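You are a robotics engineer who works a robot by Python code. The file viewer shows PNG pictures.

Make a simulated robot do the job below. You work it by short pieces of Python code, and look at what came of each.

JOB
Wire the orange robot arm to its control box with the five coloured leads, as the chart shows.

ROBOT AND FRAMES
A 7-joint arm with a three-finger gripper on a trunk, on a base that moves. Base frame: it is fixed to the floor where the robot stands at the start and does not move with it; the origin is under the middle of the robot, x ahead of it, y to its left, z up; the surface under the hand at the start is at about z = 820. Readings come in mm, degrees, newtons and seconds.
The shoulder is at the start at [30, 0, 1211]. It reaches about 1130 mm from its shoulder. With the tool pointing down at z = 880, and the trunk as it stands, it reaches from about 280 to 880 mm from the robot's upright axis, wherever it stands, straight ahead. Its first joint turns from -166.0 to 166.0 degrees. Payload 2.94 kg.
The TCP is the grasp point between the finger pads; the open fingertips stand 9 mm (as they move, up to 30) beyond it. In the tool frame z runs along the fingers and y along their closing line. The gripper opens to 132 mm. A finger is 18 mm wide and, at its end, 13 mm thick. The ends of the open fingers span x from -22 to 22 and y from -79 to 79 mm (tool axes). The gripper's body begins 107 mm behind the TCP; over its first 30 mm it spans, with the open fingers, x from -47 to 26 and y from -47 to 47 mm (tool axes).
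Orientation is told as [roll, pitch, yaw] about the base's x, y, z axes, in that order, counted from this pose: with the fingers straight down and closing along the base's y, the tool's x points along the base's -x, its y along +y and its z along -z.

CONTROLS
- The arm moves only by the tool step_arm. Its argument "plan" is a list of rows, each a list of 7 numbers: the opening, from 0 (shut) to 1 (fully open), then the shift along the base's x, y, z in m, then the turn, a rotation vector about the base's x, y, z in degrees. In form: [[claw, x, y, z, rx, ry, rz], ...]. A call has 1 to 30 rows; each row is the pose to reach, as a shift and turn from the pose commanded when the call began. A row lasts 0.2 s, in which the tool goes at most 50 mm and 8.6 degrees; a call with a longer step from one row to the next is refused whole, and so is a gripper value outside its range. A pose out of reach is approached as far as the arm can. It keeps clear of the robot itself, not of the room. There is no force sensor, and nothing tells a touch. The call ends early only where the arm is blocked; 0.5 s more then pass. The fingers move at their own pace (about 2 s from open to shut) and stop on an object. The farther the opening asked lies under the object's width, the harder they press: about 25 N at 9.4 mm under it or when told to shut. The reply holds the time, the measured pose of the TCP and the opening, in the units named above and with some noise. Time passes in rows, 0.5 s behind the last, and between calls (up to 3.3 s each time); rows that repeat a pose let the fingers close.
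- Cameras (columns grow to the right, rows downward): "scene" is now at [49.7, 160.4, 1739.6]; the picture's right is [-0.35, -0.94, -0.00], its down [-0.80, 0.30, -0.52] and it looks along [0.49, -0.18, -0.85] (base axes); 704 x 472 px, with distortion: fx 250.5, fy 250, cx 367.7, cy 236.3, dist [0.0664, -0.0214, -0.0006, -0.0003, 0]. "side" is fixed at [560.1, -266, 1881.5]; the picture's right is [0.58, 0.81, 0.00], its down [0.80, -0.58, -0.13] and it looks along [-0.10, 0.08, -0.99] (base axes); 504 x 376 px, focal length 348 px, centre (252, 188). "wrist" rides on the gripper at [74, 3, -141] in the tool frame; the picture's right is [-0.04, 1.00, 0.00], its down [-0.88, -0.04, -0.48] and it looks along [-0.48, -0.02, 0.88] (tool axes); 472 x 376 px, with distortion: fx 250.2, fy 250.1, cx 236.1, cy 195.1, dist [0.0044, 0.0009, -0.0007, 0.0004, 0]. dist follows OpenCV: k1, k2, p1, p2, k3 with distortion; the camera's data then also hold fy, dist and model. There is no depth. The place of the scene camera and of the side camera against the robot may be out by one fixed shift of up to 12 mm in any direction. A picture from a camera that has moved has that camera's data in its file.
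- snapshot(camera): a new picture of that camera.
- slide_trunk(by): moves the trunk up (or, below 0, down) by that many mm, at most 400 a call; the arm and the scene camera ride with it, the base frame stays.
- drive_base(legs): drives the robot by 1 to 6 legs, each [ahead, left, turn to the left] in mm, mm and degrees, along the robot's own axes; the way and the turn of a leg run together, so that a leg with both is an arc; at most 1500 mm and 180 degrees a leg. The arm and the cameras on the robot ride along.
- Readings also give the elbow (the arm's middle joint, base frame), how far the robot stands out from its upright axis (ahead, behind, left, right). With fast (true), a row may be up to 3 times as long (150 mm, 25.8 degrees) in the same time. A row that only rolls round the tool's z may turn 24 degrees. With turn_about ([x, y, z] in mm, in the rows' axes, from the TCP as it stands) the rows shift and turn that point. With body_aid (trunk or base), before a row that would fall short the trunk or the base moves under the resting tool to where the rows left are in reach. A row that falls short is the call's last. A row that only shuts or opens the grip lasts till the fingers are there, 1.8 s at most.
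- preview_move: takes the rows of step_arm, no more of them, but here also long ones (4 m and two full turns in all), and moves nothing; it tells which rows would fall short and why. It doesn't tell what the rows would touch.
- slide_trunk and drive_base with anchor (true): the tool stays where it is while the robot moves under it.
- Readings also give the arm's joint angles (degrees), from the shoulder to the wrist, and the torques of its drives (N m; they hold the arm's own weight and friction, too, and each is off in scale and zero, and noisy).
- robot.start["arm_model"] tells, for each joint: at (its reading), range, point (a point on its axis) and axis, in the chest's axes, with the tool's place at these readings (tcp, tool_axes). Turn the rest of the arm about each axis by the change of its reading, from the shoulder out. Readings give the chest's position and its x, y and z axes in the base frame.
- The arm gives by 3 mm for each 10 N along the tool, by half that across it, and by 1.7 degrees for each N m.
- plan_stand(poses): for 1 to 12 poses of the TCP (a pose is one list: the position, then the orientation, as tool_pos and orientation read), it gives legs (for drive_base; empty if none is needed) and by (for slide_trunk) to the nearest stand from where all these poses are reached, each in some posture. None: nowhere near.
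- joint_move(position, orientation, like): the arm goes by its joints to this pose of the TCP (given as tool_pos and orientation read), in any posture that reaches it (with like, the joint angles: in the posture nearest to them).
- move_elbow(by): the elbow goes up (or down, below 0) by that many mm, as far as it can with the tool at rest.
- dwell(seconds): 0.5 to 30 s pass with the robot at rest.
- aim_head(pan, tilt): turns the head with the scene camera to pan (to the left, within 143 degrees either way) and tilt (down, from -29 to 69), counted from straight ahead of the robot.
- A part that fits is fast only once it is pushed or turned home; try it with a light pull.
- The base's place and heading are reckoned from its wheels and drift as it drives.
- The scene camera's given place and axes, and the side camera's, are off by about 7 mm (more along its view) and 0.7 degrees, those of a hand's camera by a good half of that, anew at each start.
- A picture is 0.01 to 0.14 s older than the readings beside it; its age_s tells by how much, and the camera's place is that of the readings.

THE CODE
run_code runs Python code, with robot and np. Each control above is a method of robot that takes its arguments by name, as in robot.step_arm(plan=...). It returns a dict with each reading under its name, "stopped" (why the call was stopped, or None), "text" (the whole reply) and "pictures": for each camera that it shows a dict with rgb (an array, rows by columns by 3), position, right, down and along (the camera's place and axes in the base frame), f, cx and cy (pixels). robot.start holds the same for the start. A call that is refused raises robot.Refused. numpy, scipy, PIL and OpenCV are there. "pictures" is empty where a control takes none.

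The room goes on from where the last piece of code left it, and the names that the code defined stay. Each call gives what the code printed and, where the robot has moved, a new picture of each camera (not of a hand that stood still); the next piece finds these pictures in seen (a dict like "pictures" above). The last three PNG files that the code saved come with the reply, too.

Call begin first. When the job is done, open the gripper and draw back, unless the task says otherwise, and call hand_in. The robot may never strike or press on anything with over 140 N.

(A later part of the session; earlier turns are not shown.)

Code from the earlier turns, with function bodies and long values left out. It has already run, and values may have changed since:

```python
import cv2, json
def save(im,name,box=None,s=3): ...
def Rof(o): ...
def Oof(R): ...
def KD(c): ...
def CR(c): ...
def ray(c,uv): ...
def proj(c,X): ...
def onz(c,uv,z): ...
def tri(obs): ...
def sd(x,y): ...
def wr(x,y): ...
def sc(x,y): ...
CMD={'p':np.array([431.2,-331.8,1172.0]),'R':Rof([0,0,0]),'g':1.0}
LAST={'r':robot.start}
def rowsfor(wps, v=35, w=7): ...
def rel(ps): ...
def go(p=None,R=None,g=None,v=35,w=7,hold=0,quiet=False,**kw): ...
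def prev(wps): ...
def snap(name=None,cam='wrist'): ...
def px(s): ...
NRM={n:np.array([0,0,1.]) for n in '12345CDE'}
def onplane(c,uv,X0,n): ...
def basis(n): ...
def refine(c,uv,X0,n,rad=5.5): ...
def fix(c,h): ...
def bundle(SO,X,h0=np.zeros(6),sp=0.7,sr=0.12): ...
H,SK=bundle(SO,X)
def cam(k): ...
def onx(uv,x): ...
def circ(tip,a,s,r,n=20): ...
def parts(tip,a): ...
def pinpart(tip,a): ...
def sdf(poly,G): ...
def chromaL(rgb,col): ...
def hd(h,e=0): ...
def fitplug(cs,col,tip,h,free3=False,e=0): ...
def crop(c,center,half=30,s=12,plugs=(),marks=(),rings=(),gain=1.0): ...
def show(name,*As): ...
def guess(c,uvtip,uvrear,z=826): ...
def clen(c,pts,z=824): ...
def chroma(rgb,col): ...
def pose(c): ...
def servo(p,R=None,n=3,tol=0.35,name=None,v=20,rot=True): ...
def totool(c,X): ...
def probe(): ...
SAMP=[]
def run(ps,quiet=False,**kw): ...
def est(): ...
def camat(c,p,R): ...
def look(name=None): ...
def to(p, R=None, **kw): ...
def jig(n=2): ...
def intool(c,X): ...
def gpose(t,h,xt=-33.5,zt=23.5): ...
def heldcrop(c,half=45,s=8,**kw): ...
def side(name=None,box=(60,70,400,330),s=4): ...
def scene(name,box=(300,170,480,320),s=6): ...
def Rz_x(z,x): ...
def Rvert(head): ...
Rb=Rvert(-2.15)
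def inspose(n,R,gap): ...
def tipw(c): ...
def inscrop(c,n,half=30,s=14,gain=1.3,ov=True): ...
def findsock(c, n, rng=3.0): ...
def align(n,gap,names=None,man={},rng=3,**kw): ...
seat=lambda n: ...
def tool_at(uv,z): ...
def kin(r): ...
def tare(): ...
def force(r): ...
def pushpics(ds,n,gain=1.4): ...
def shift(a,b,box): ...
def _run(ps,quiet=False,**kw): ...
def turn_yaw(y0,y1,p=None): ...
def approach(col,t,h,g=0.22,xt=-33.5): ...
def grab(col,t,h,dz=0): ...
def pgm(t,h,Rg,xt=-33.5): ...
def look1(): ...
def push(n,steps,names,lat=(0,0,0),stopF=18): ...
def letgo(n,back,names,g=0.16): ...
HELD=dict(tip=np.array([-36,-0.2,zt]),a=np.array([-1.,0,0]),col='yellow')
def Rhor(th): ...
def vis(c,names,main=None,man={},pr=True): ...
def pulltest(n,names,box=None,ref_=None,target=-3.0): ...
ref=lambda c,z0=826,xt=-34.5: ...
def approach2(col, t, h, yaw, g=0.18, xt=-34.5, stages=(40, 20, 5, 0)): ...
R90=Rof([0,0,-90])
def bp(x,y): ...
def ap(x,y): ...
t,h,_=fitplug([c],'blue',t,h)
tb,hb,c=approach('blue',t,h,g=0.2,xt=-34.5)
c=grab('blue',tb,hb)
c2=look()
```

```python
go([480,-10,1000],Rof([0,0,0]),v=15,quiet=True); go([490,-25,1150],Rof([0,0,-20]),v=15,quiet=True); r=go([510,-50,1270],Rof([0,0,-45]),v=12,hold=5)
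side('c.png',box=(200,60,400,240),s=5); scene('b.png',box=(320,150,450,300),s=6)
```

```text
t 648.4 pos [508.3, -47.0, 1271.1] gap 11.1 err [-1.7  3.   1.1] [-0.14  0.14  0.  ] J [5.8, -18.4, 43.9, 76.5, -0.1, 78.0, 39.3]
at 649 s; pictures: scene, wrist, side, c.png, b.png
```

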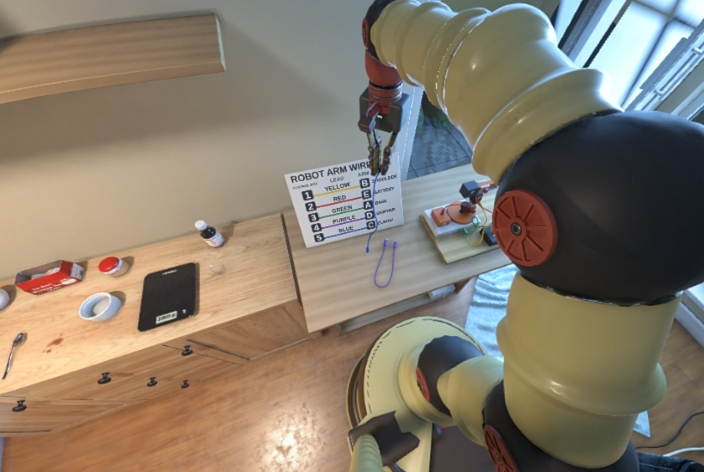

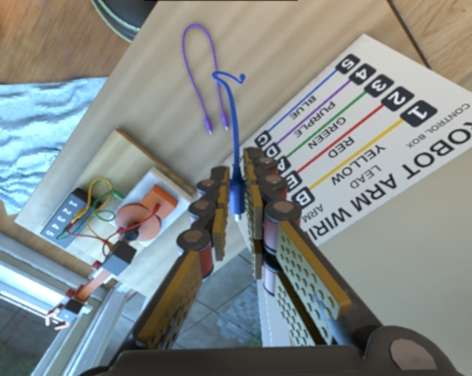

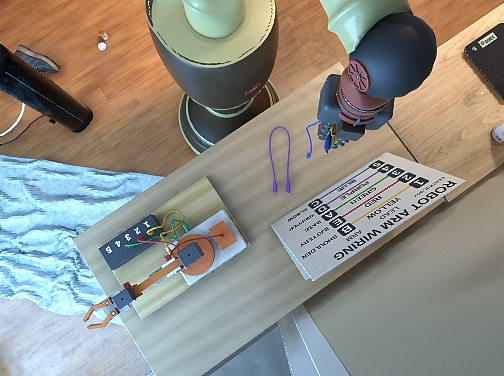

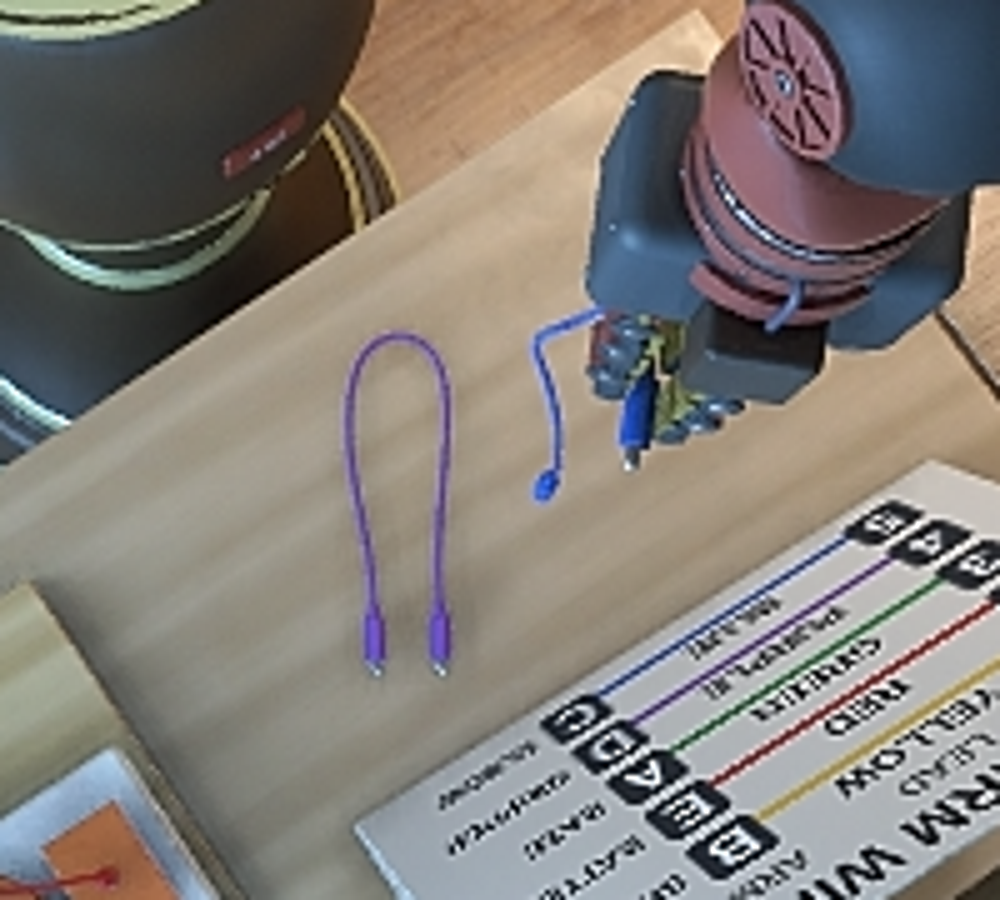

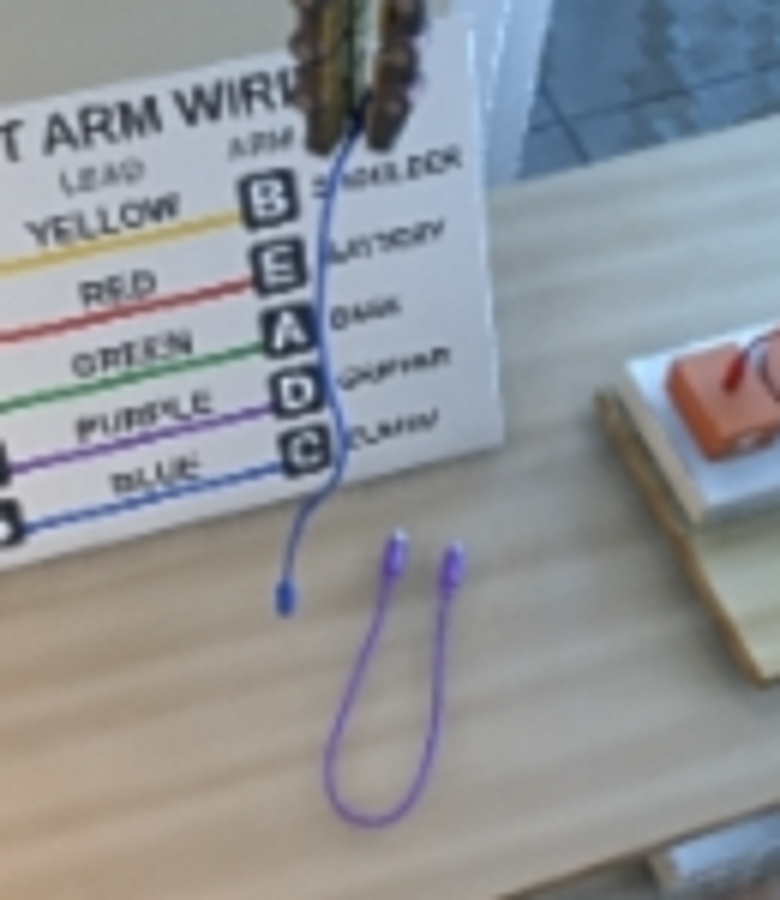

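```python
go([450,-200,1290],Rof([0,0,-70]),v=12,quiet=True); r=go([378,-350,1285],R90,v=10,hold=8); robot.dwell(seconds=2)
SAMP.clear(); c=look(); cs=side('c.png',box=(100,110,290,290),s=5); cc=robot.snapshot(camera='scene')['pictures']['scene']; save(cc,'b.png',(380,130,530,290),6); save(c,'a.png',(136,0,336,200),5)
def fine(wps): 
    ps=rowsfor([(np.array(p,float),R,CMD['g']) for p,R in wps],v=48,w=8.5); print(len(ps),'rows'); r=robot.preview_move(plan=rel(ps[:30])); print(r['text'])
fine([([375,-350,1240],R90),([372,-450,1185],R90),([368,-540,1100],R90),([360,-620,1010],Rb),(inspose('5',Rb,0),Rb)])
```

```text
t 659.5 pos [375.8, -347.4, 1286.8] gap 11.1 err [-2.2  2.6  1.8] [-0.1  0.1  0.2] J [45.2, -15.3, 40.3, 75.5, -0.1, 79.5, 44.6]
25 rows
every row is in reach
at 662 s; pictures: scene, wrist, side, c.png, b.png, a.png
```

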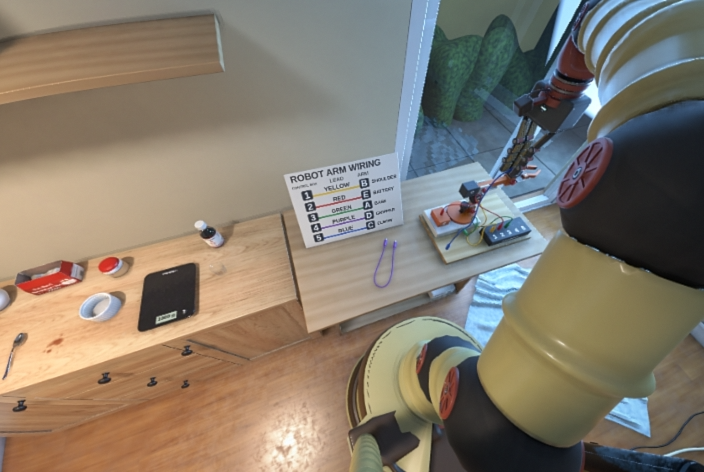

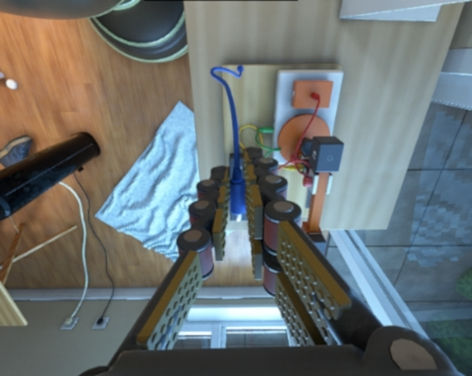

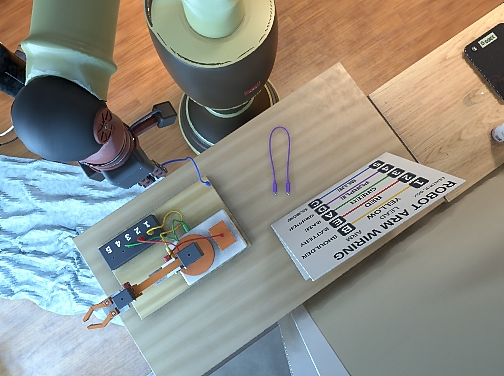

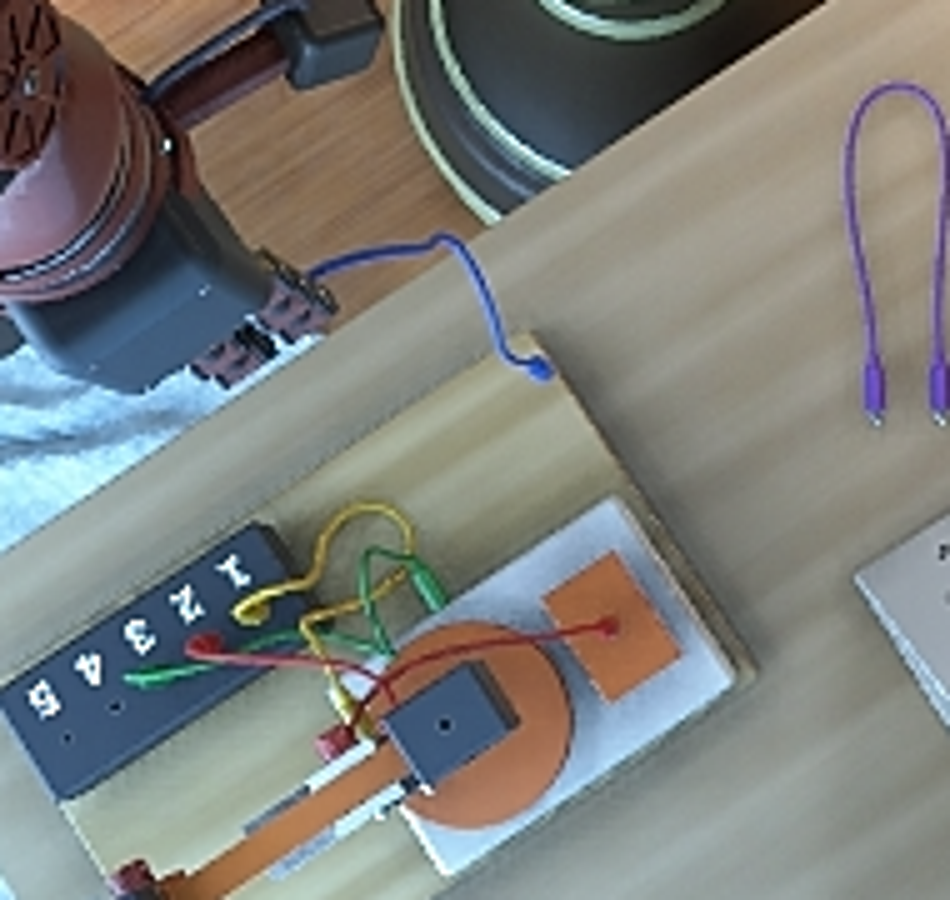

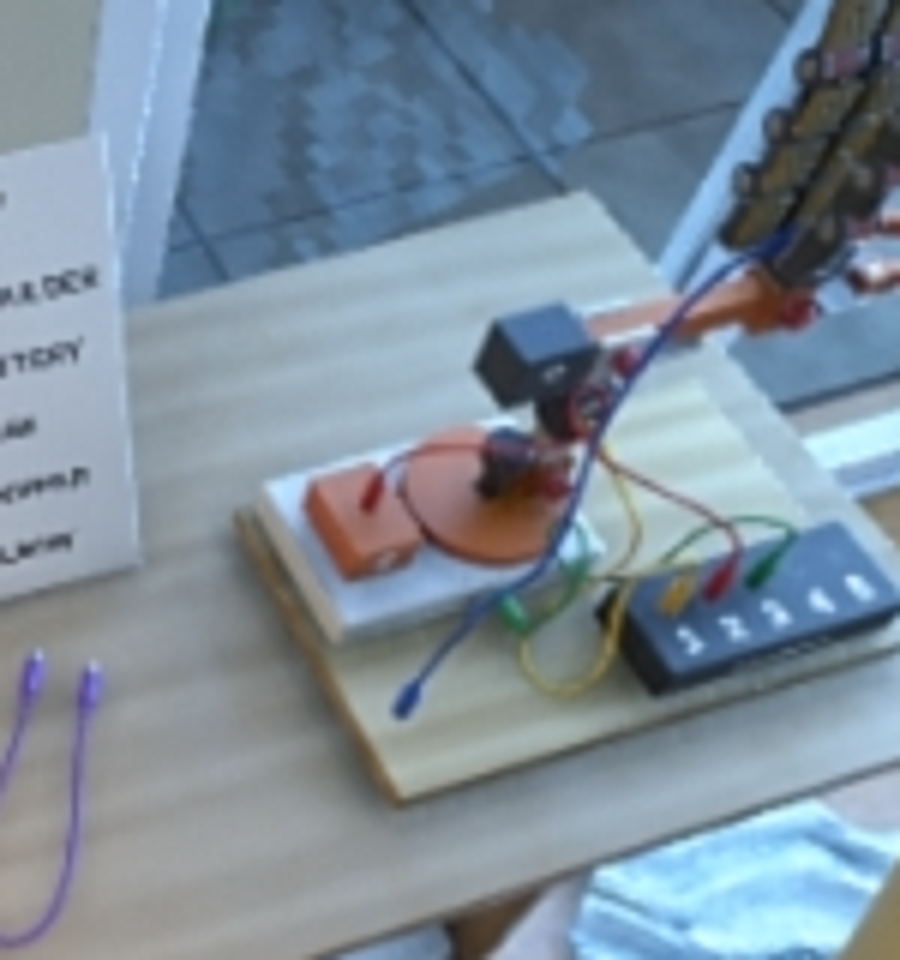

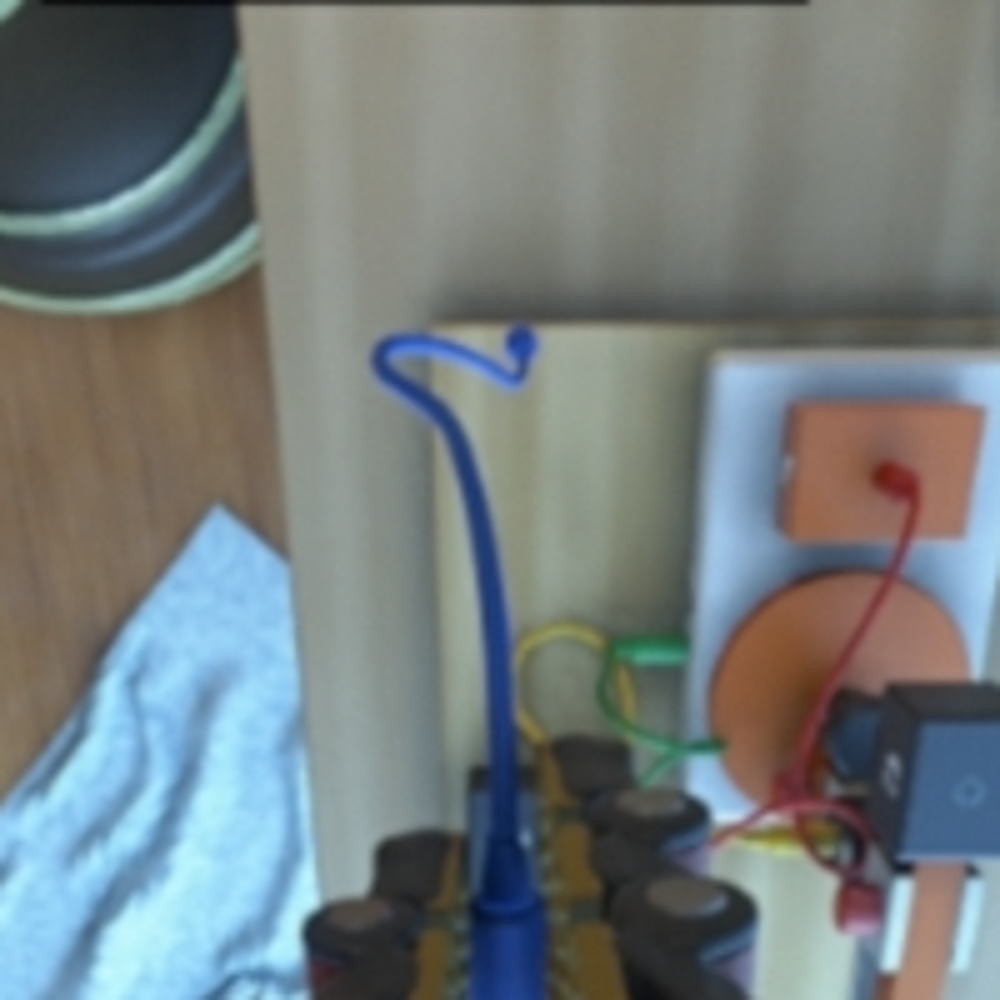

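```python
print(tri([(c,(136+522/5,342/5)),(cs,(100+541/5,110+370/5)),(cc,(380+405/6,130+702/6))]))
for uv in [(136+565/5,630/5),(136+520/5,680/5),(136+432/5,325/5),(136+700/5,322/5)]: print(onz(c,uv,840))
print(onz(c,(136+290/5,560/5),820))
```

```text
(array([ 379.54, -286.71,  884.93]), array([8.89, 7.93, 3.4 ]))
[ 404.85 -410.83  840.  ]
[ 383.36 -433.3   840.  ]
[ 351.48 -283.91  840.  ]
[ 462.26 -287.13  840.  ]
[ 278.32 -378.36  820.  ]
at 662 s; pictures: none, as the robot has not moved
```

```python
go([368,-360,1262],R90,v=5,hold=6,quiet=True); go([368,-364,1238],R90,v=4,hold=1,quiet=True)
go([368,-420,1200],R90,v=8,quiet=True); r=go([364,-490,1165],R90,v=10,hold=2)
c=look(); cs=side('c.png',box=(100,110,290,290),s=5); scene('b.png',(380,130,530,290),6)
```

```text
t 670.2 pos [360.9, -486.4, 1168.7] gap 11.1 err [-3.1  3.6  3.7] [-0.1  0.1  0.2] J [55.9, 0.3, 42.7, 68.2, -0.1, 68.6, 34.0]
at 670 s; pictures: scene, wrist, side, c.png, b.png
```

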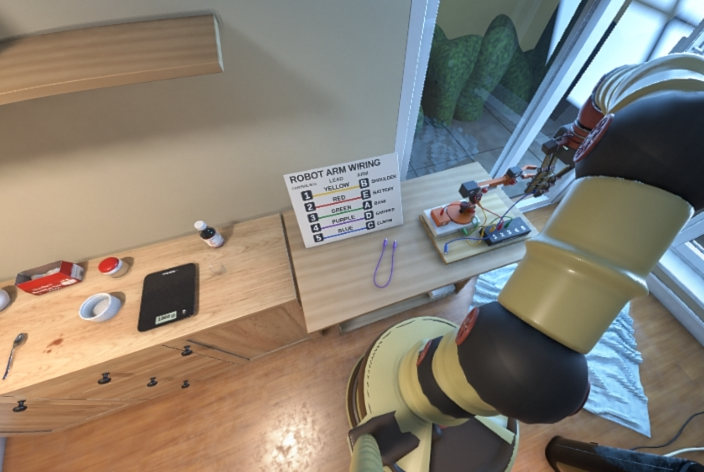

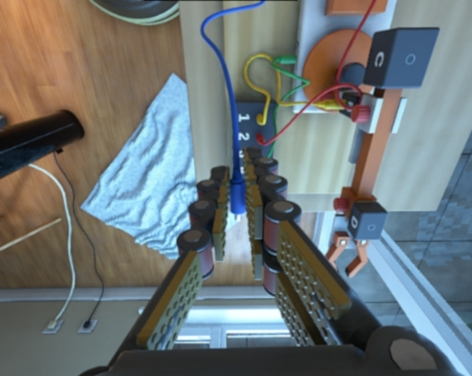

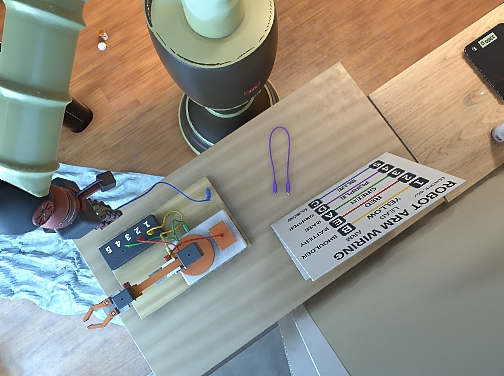

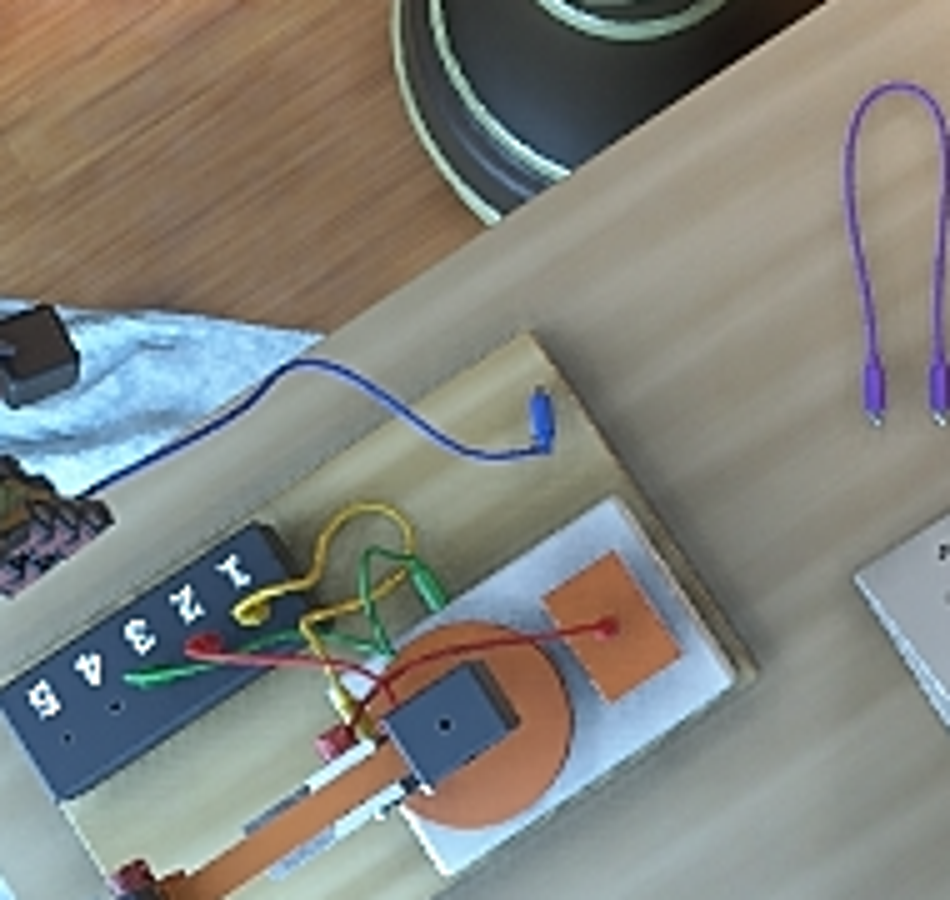

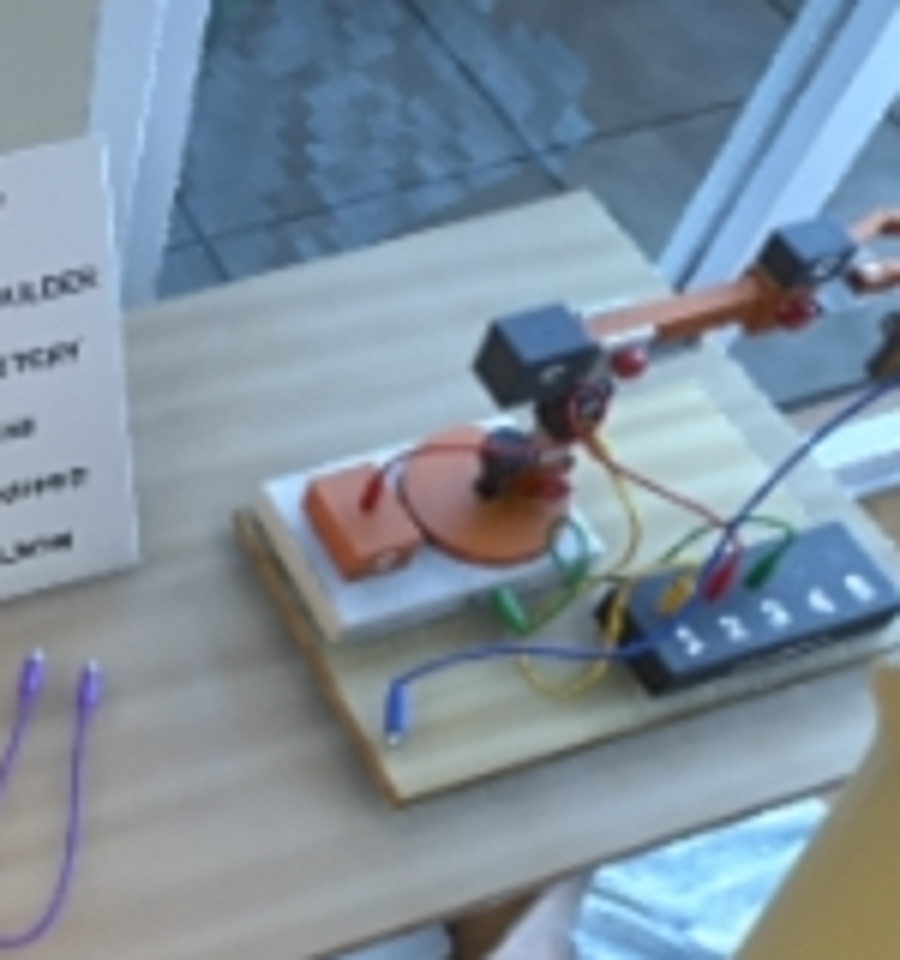

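```python
r=go([362,-560,1130],R90,v=10,hold=2); c1=robot.snapshot(camera='side')['pictures']['side']
r=go([360,-612,1085],R90,v=10,hold=2); c2=robot.snapshot(camera='side')['pictures']['side']
show('c.png',crop(c1,(170,215),half=70,s=5),crop(c2,(170,215),half=70,s=5)); scene('b.png',(380,130,530,290),6)
fine([([345,-610,1020],Rb),(inspose('5',Rb,60),Rb),(inspose('5',Rb,0),Rb)])
```

```text
t 672.6 pos [358.7, -557.7, 1129.9] gap 11.1 err [-3.3  2.3 -0.1] [-0.1  0.1  0.2] J [59.6, 10.9, 40.5, 60.5, -0.1, 67.9, 30.3]
t 674.6 pos [356.6, -608.7, 1088.2] gap 11.1 err [-3.4  3.3  3.2] [-0.1 -0.   0.2] J [61.8, 20.1, 38.5, 54.2, -0.1, 66.9, 28.0]
19 rows
every row is in reach
at 676 s; pictures: scene, wrist, side, c.png, b.png
```

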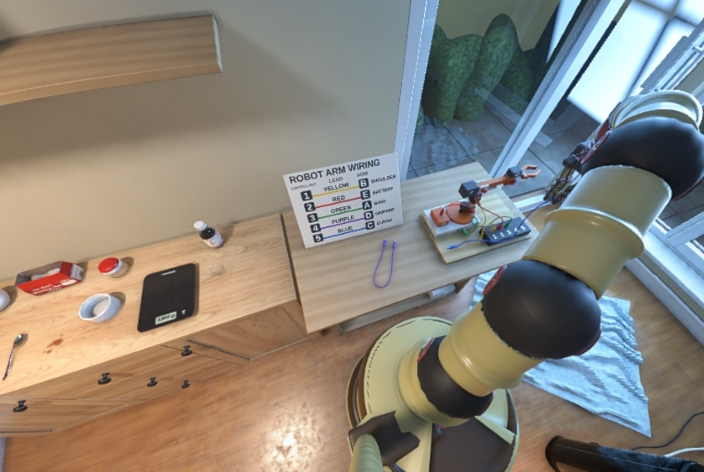

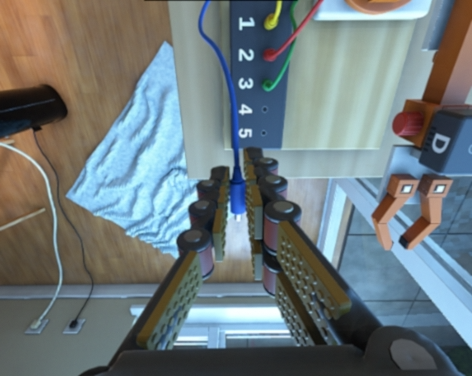

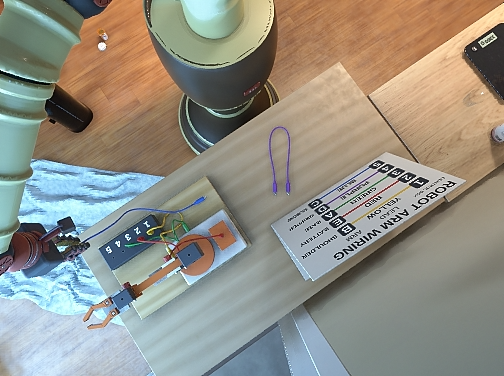

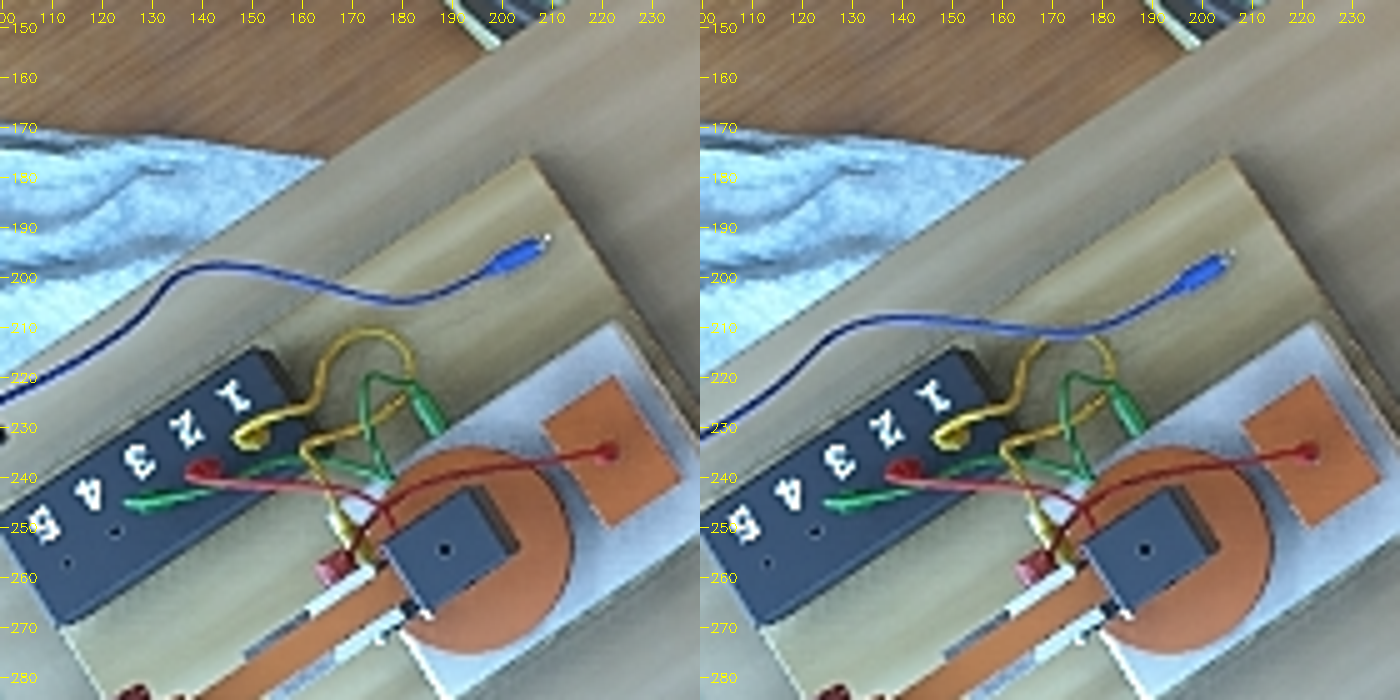

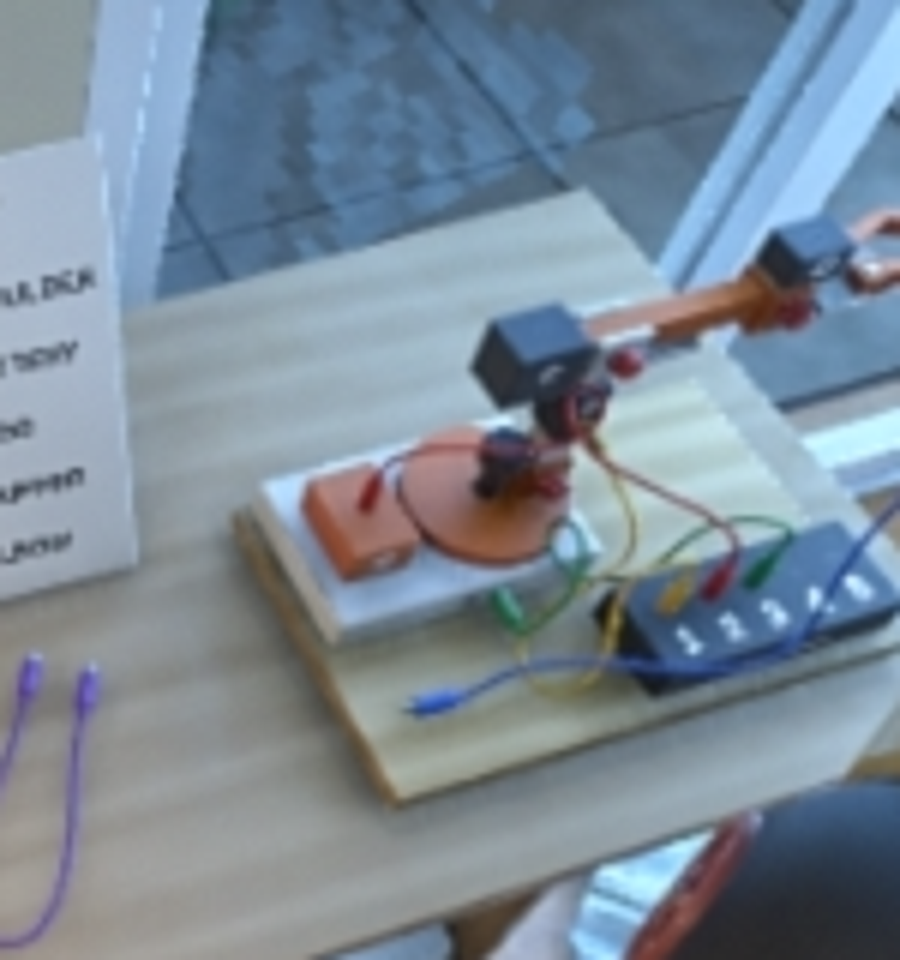

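```python
r=go([348,-598,1010],Rb,v=10,w=4,hold=2); c1=robot.snapshot(camera='side')['pictures']['side']
SAMP.clear(); look(); r=to(inspose('5',Rb,40),Rb,v=8); print(r['joint angles']); c=look(); c2=robot.snapshot(camera='side')['pictures']['side']
show('c.png',crop(c1,(160,215),half=70,s=5),crop(c2,(160,215),half=70,s=5)); scene('b.png',(380,130,530,290),6); save(c,'a.png',None,2)
```

```text
t 686.1 pos [345.4, -594.8, 1011.8] gap 11.1 err [-2.6  3.2  1.8] [ 0.04  0.09 -0.15] J [85.4, 32.7, 51.9, 66.8, 96.0, 86.6, 28.3]
[83.1, 45.0, 48.3, 57.3, 98.0, 85.4, 28.9]
at 689 s; pictures: scene, wrist, side, c.png, b.png, a.png
```

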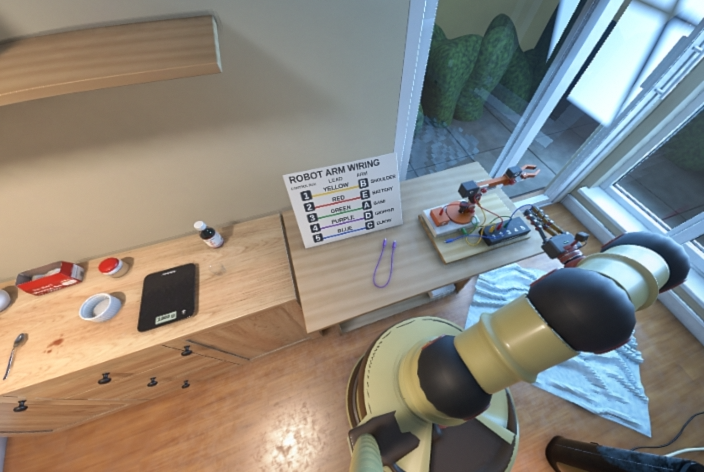

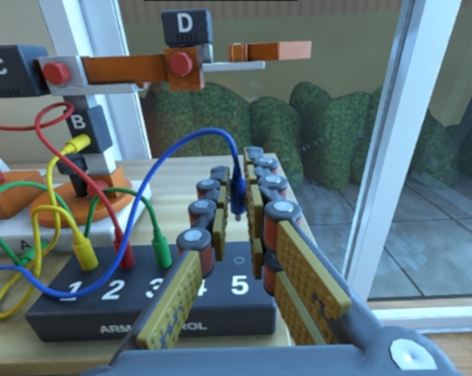

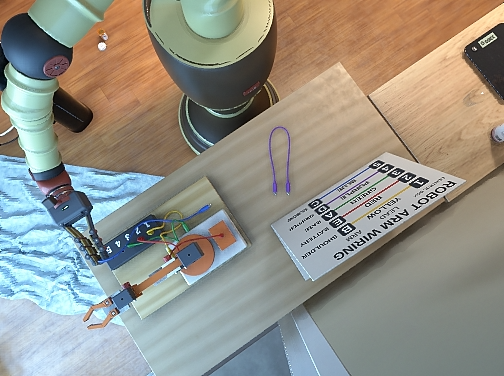

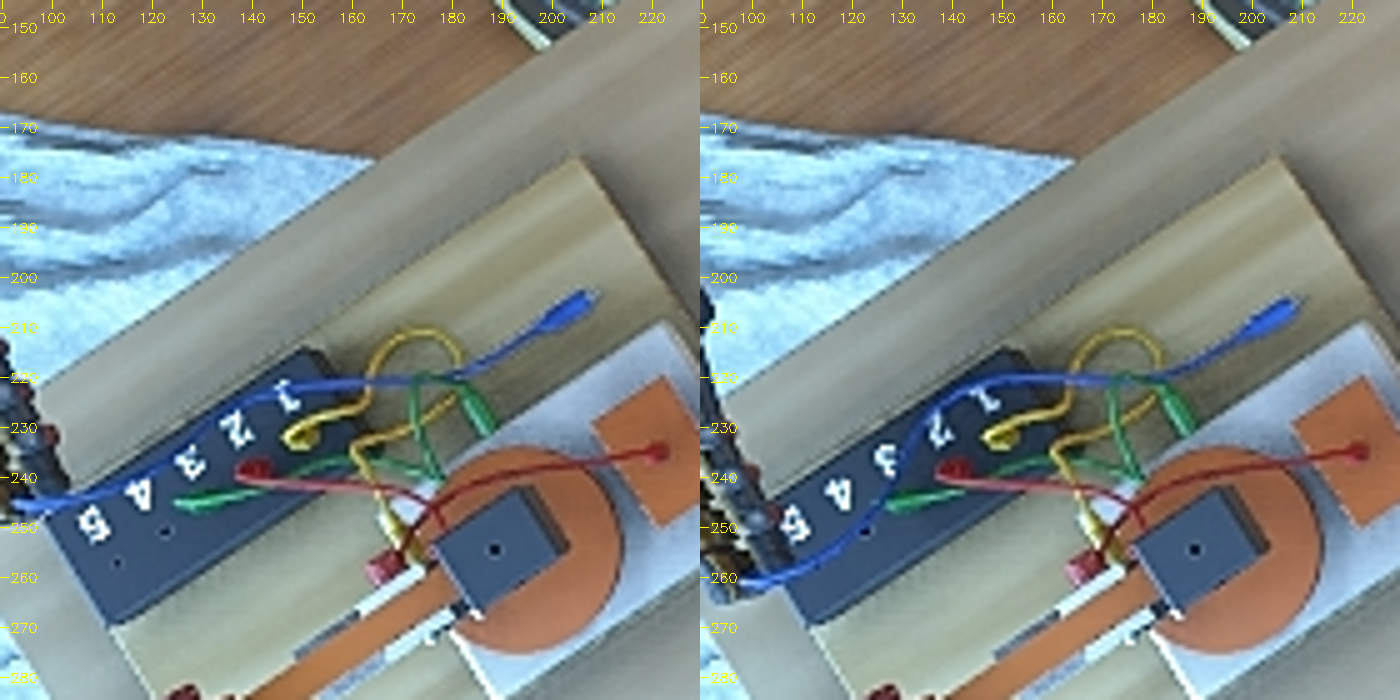

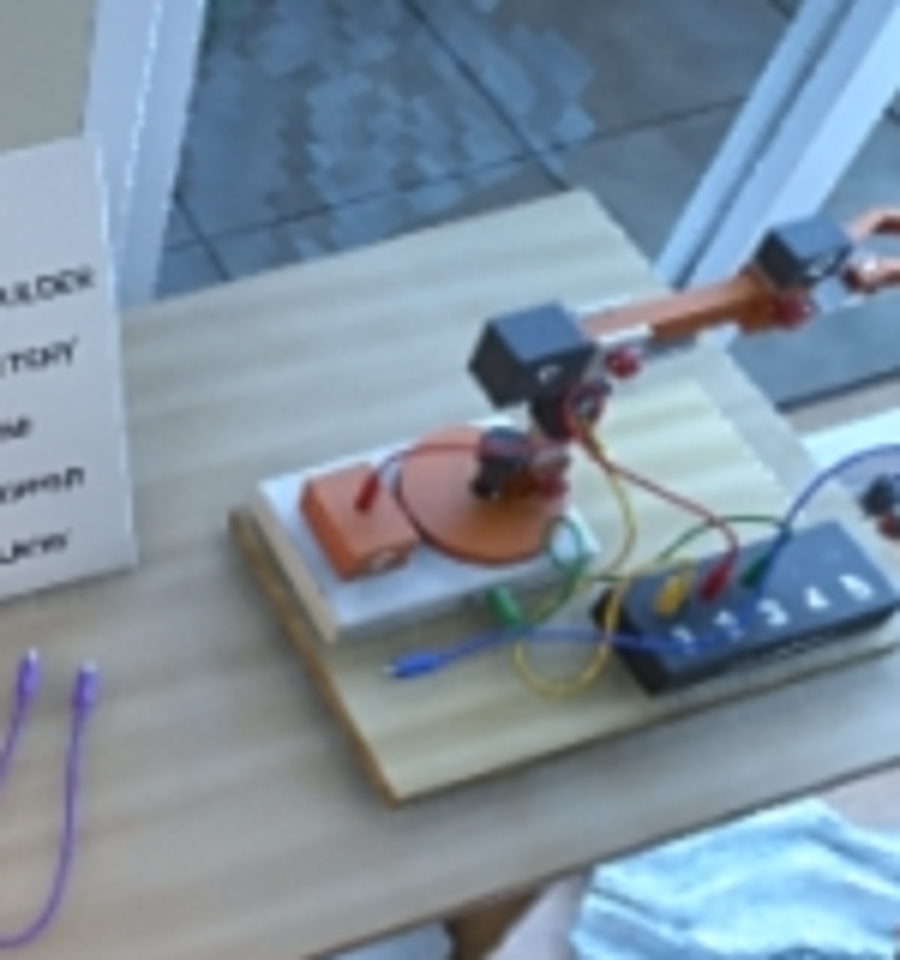

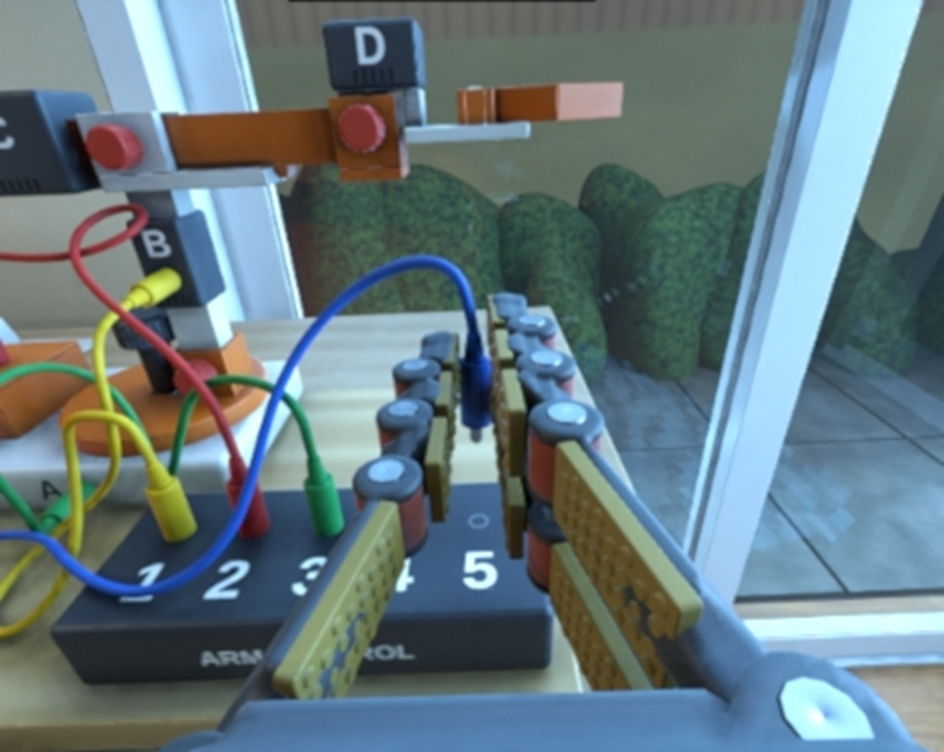

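```python
to(inspose('5',Rb,20),Rb,v=8); c=look()
d=align('5',10,['5']); c=look(); d=vis(c,['5'],'5'); print(tipw(d)-SK['5'])
show('a.png',inscrop(d,'5',half=24,s=16),inscrop(d,'5',half=24,s=16,ov=False,gain=1.6))
```

```text
sock 5 [238.81 237.27] pred [238.24 238.96] q 0.90
  corr [-0.77  0.51 -0.99  0.02  0.05  0.01]
tip-sock [-1.81  0.13 18.1 ] move [ 1.81 -0.13 -8.1 ]
  sock 5 [237.03 229.64] pred [236.34 231.95] q 0.92
  corr [-1.    0.62 -1.36  0.02  0.06  0.01]
[-0.45 -1.03  9.29]
at 692 s; pictures: scene, wrist, side, a.png
```

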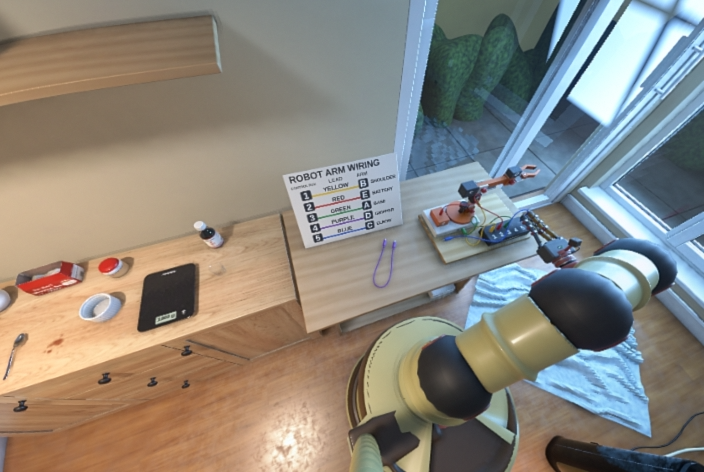

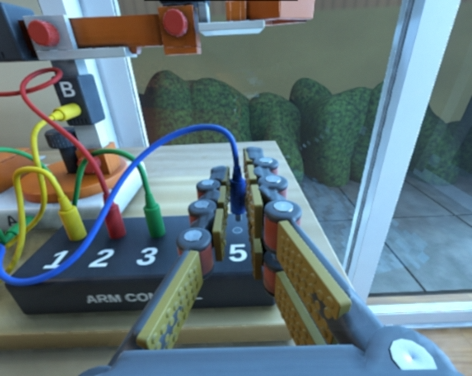

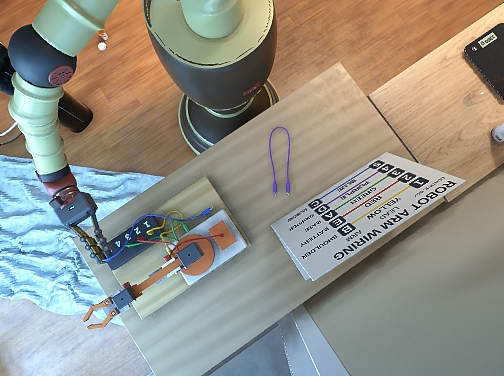

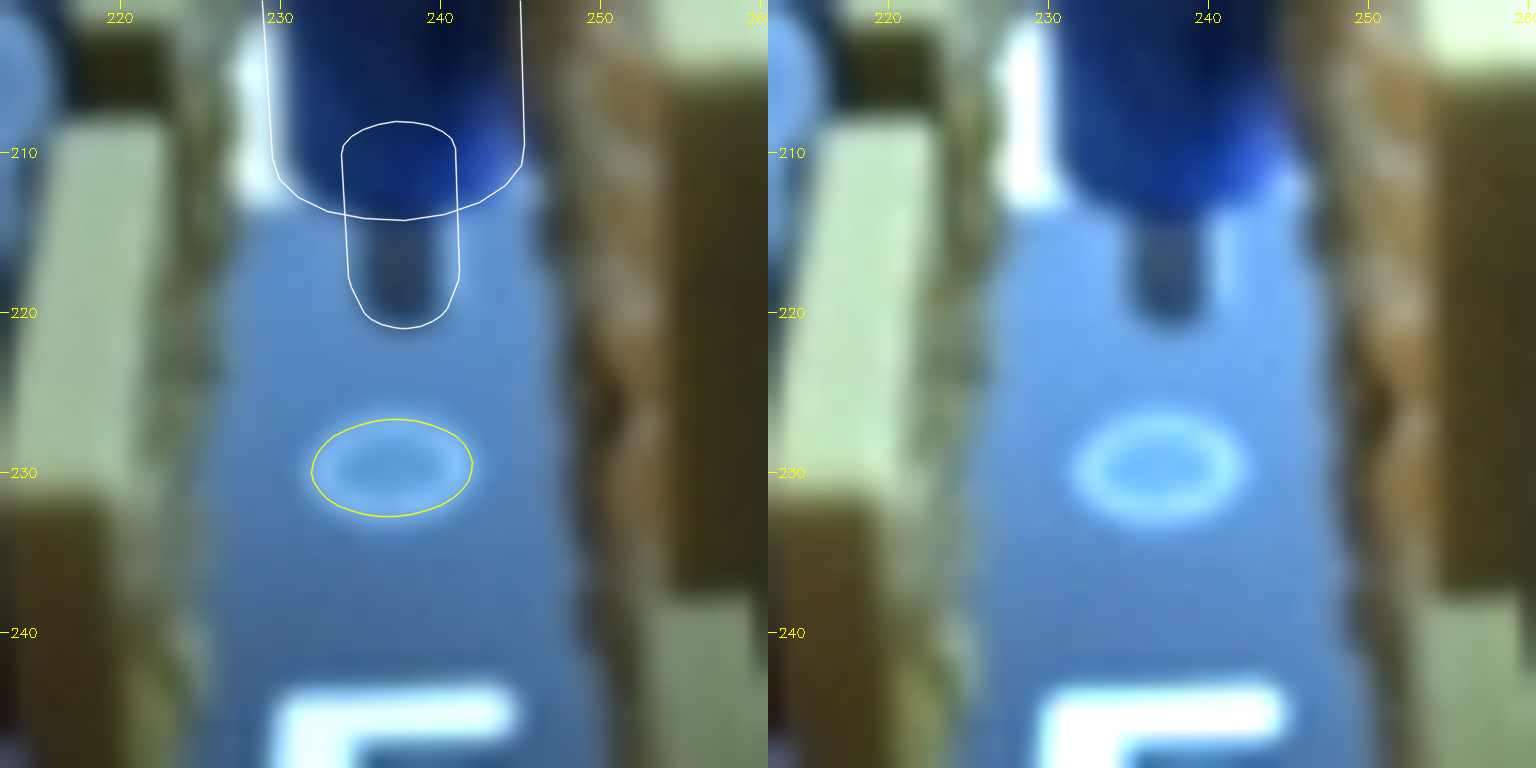

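```python
TPL={}
if '_findsock' not in globals(): _findsock=findsock
def addlm(name,d,uv,hw,hh,z=None,X=None):
    u=(int(round(uv[0])),int(round(uv[1]))); SK[name]=onz(d,u,z) if X is None else X
    TPL[name]=(d['rgb'].mean(2).astype(np.float32)[u[1]-hh:u[1]+hh+1,u[0]-hw:u[0]+hw+1].copy(),hw,hh)
def findsock(c,n,*a,**k):
    if n not in TPL: return _findsock(c,n,*a,**k)
    A,hw,hh=TPL[n]; p=np.round(proj(c,SK[n])).astype(int).ravel(); m=7
    x0,y0=max(p[0]-hw-m,0),max(p[1]-hh-m,0); B=c['rgb'].mean(2).astype(np.float32)[y0:p[1]+hh+m+1,x0:p[0]+hw+m+1]
    s=cv2.matchTemplate(B,A,cv2.TM_CCOEFF_NORMED); j,i=np.unravel_index(s.argmax(),s.shape); W=np.array([[1,0,i],[0,1,j]],np.float32)
    try: _,W=cv2.findTransformECC(A,B,W,cv2.MOTION_TRANSLATION,(3,50,1e-4),None,1)
    except Exception: pass
    return np.array([W[0,2]+x0+hw,W[1,2]+y0+hh],float),float(s.max())
d=align('5',5,['5']); jig(1); c=look(); d=vis(c,['5'],'5'); e=tipw(d)-SK['5']; print(e)
print(proj(d,SK['5']))
addlm('t5',d,proj(d,SK['5']).ravel()+[0.5,23],10,11,z=873)
addlm('t3',d,proj(d,SK['3']).ravel()+[-9,23],12,11,z=873)
show('a.png',crop(d,(200,235),half=70,s=7,marks=[SK['t5'],SK['t3']],plugs=[(tipw(d),d['Rt']@HELD['a'])],rings=[(SK['5'],NRM['5'])]))
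```

```text
sock 5 [237.13 229.54] pred [236.34 231.95] q 0.93
  corr [-1.05  0.7  -1.42  0.02  0.06  0.01]
tip-sock [-0.49 -0.94  9.23] move [ 0.49  0.94 -4.23]
  sock 5 [238.12 226.31] pred [237.35 228.14] q 0.89
  corr [-0.76  0.65 -1.08  0.02  0.04  0.01]
[ 0.41 -0.05  5.47]
[238.1  226.36]
at 694 s; pictures: scene, wrist, side, a.png
```

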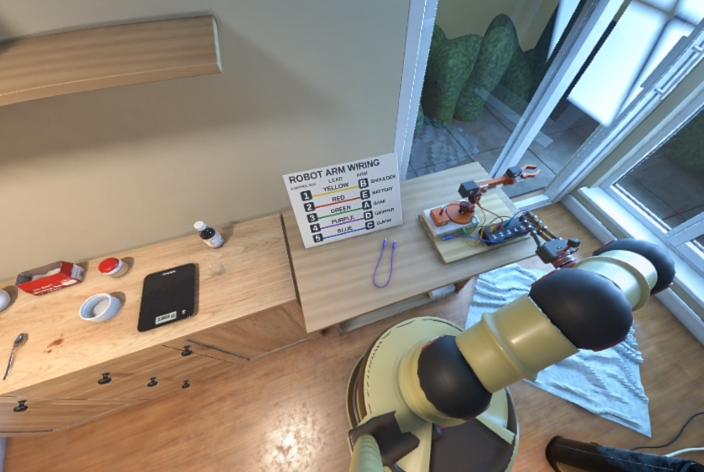

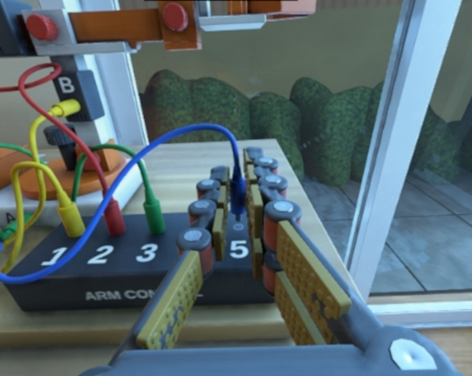

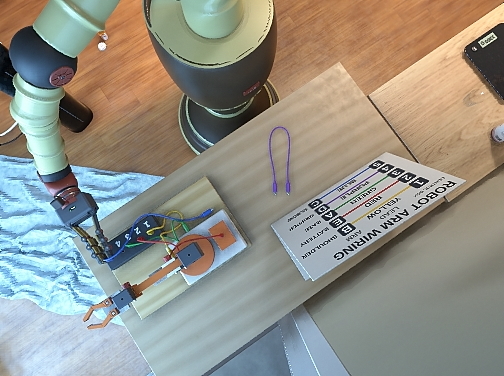

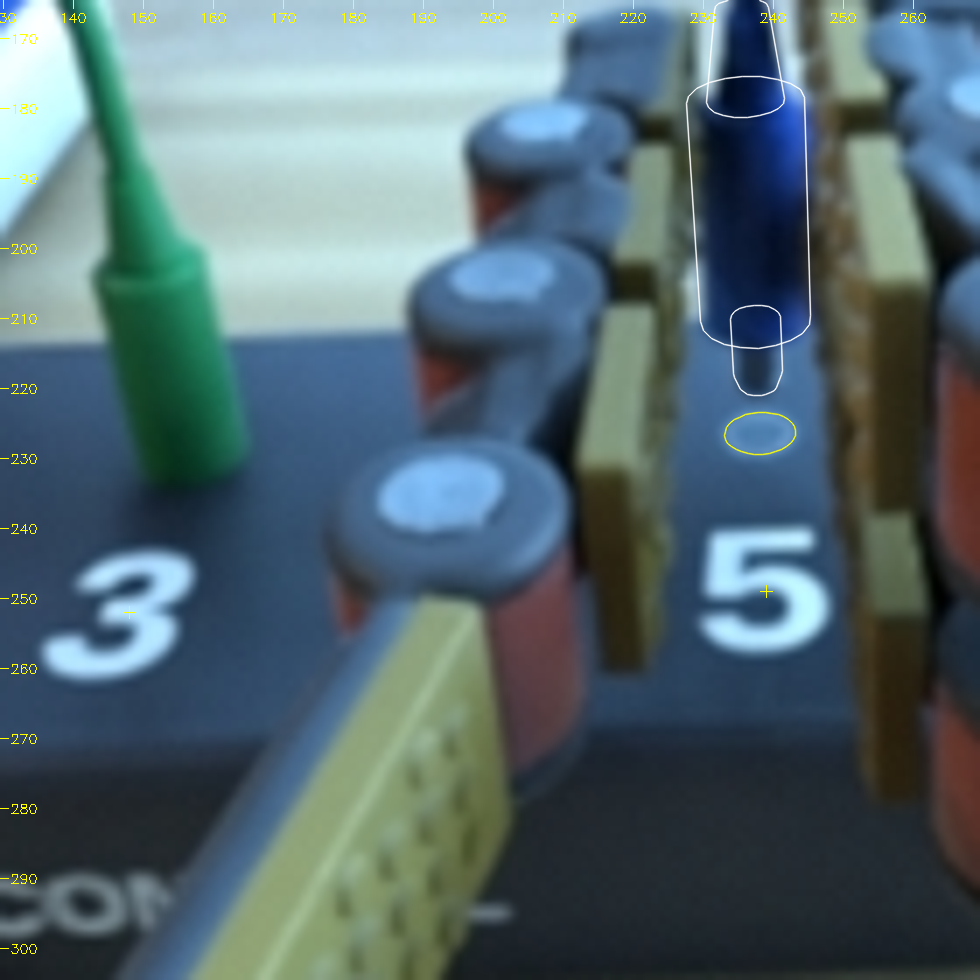

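```python
LM=['t5','t3']; tare()
ds=push('5',[3,3,2.5],LM,lat=[-0.3,0,0],stopF=8)
pushpics(ds,'5',1.5)
```

```text
step 3.0 depth -2.00 lat [0.4  0.32 0.  ] Fax 0.3 F [-0.15 -0.36 -0.3 ] gap 11.1
step 3.0 depth -0.42 lat [-0.08 -0.19  0.  ] Fax 0.7 F [ 0.55  0.32 -0.66] gap 11.1
step 2.5 depth 1.46 lat [ 0.38 -0.01  0.  ] Fax 2.3 F [ 1.24  0.26 -2.32] gap 11.1
at 698 s; pictures: scene, wrist, side, a.png
```

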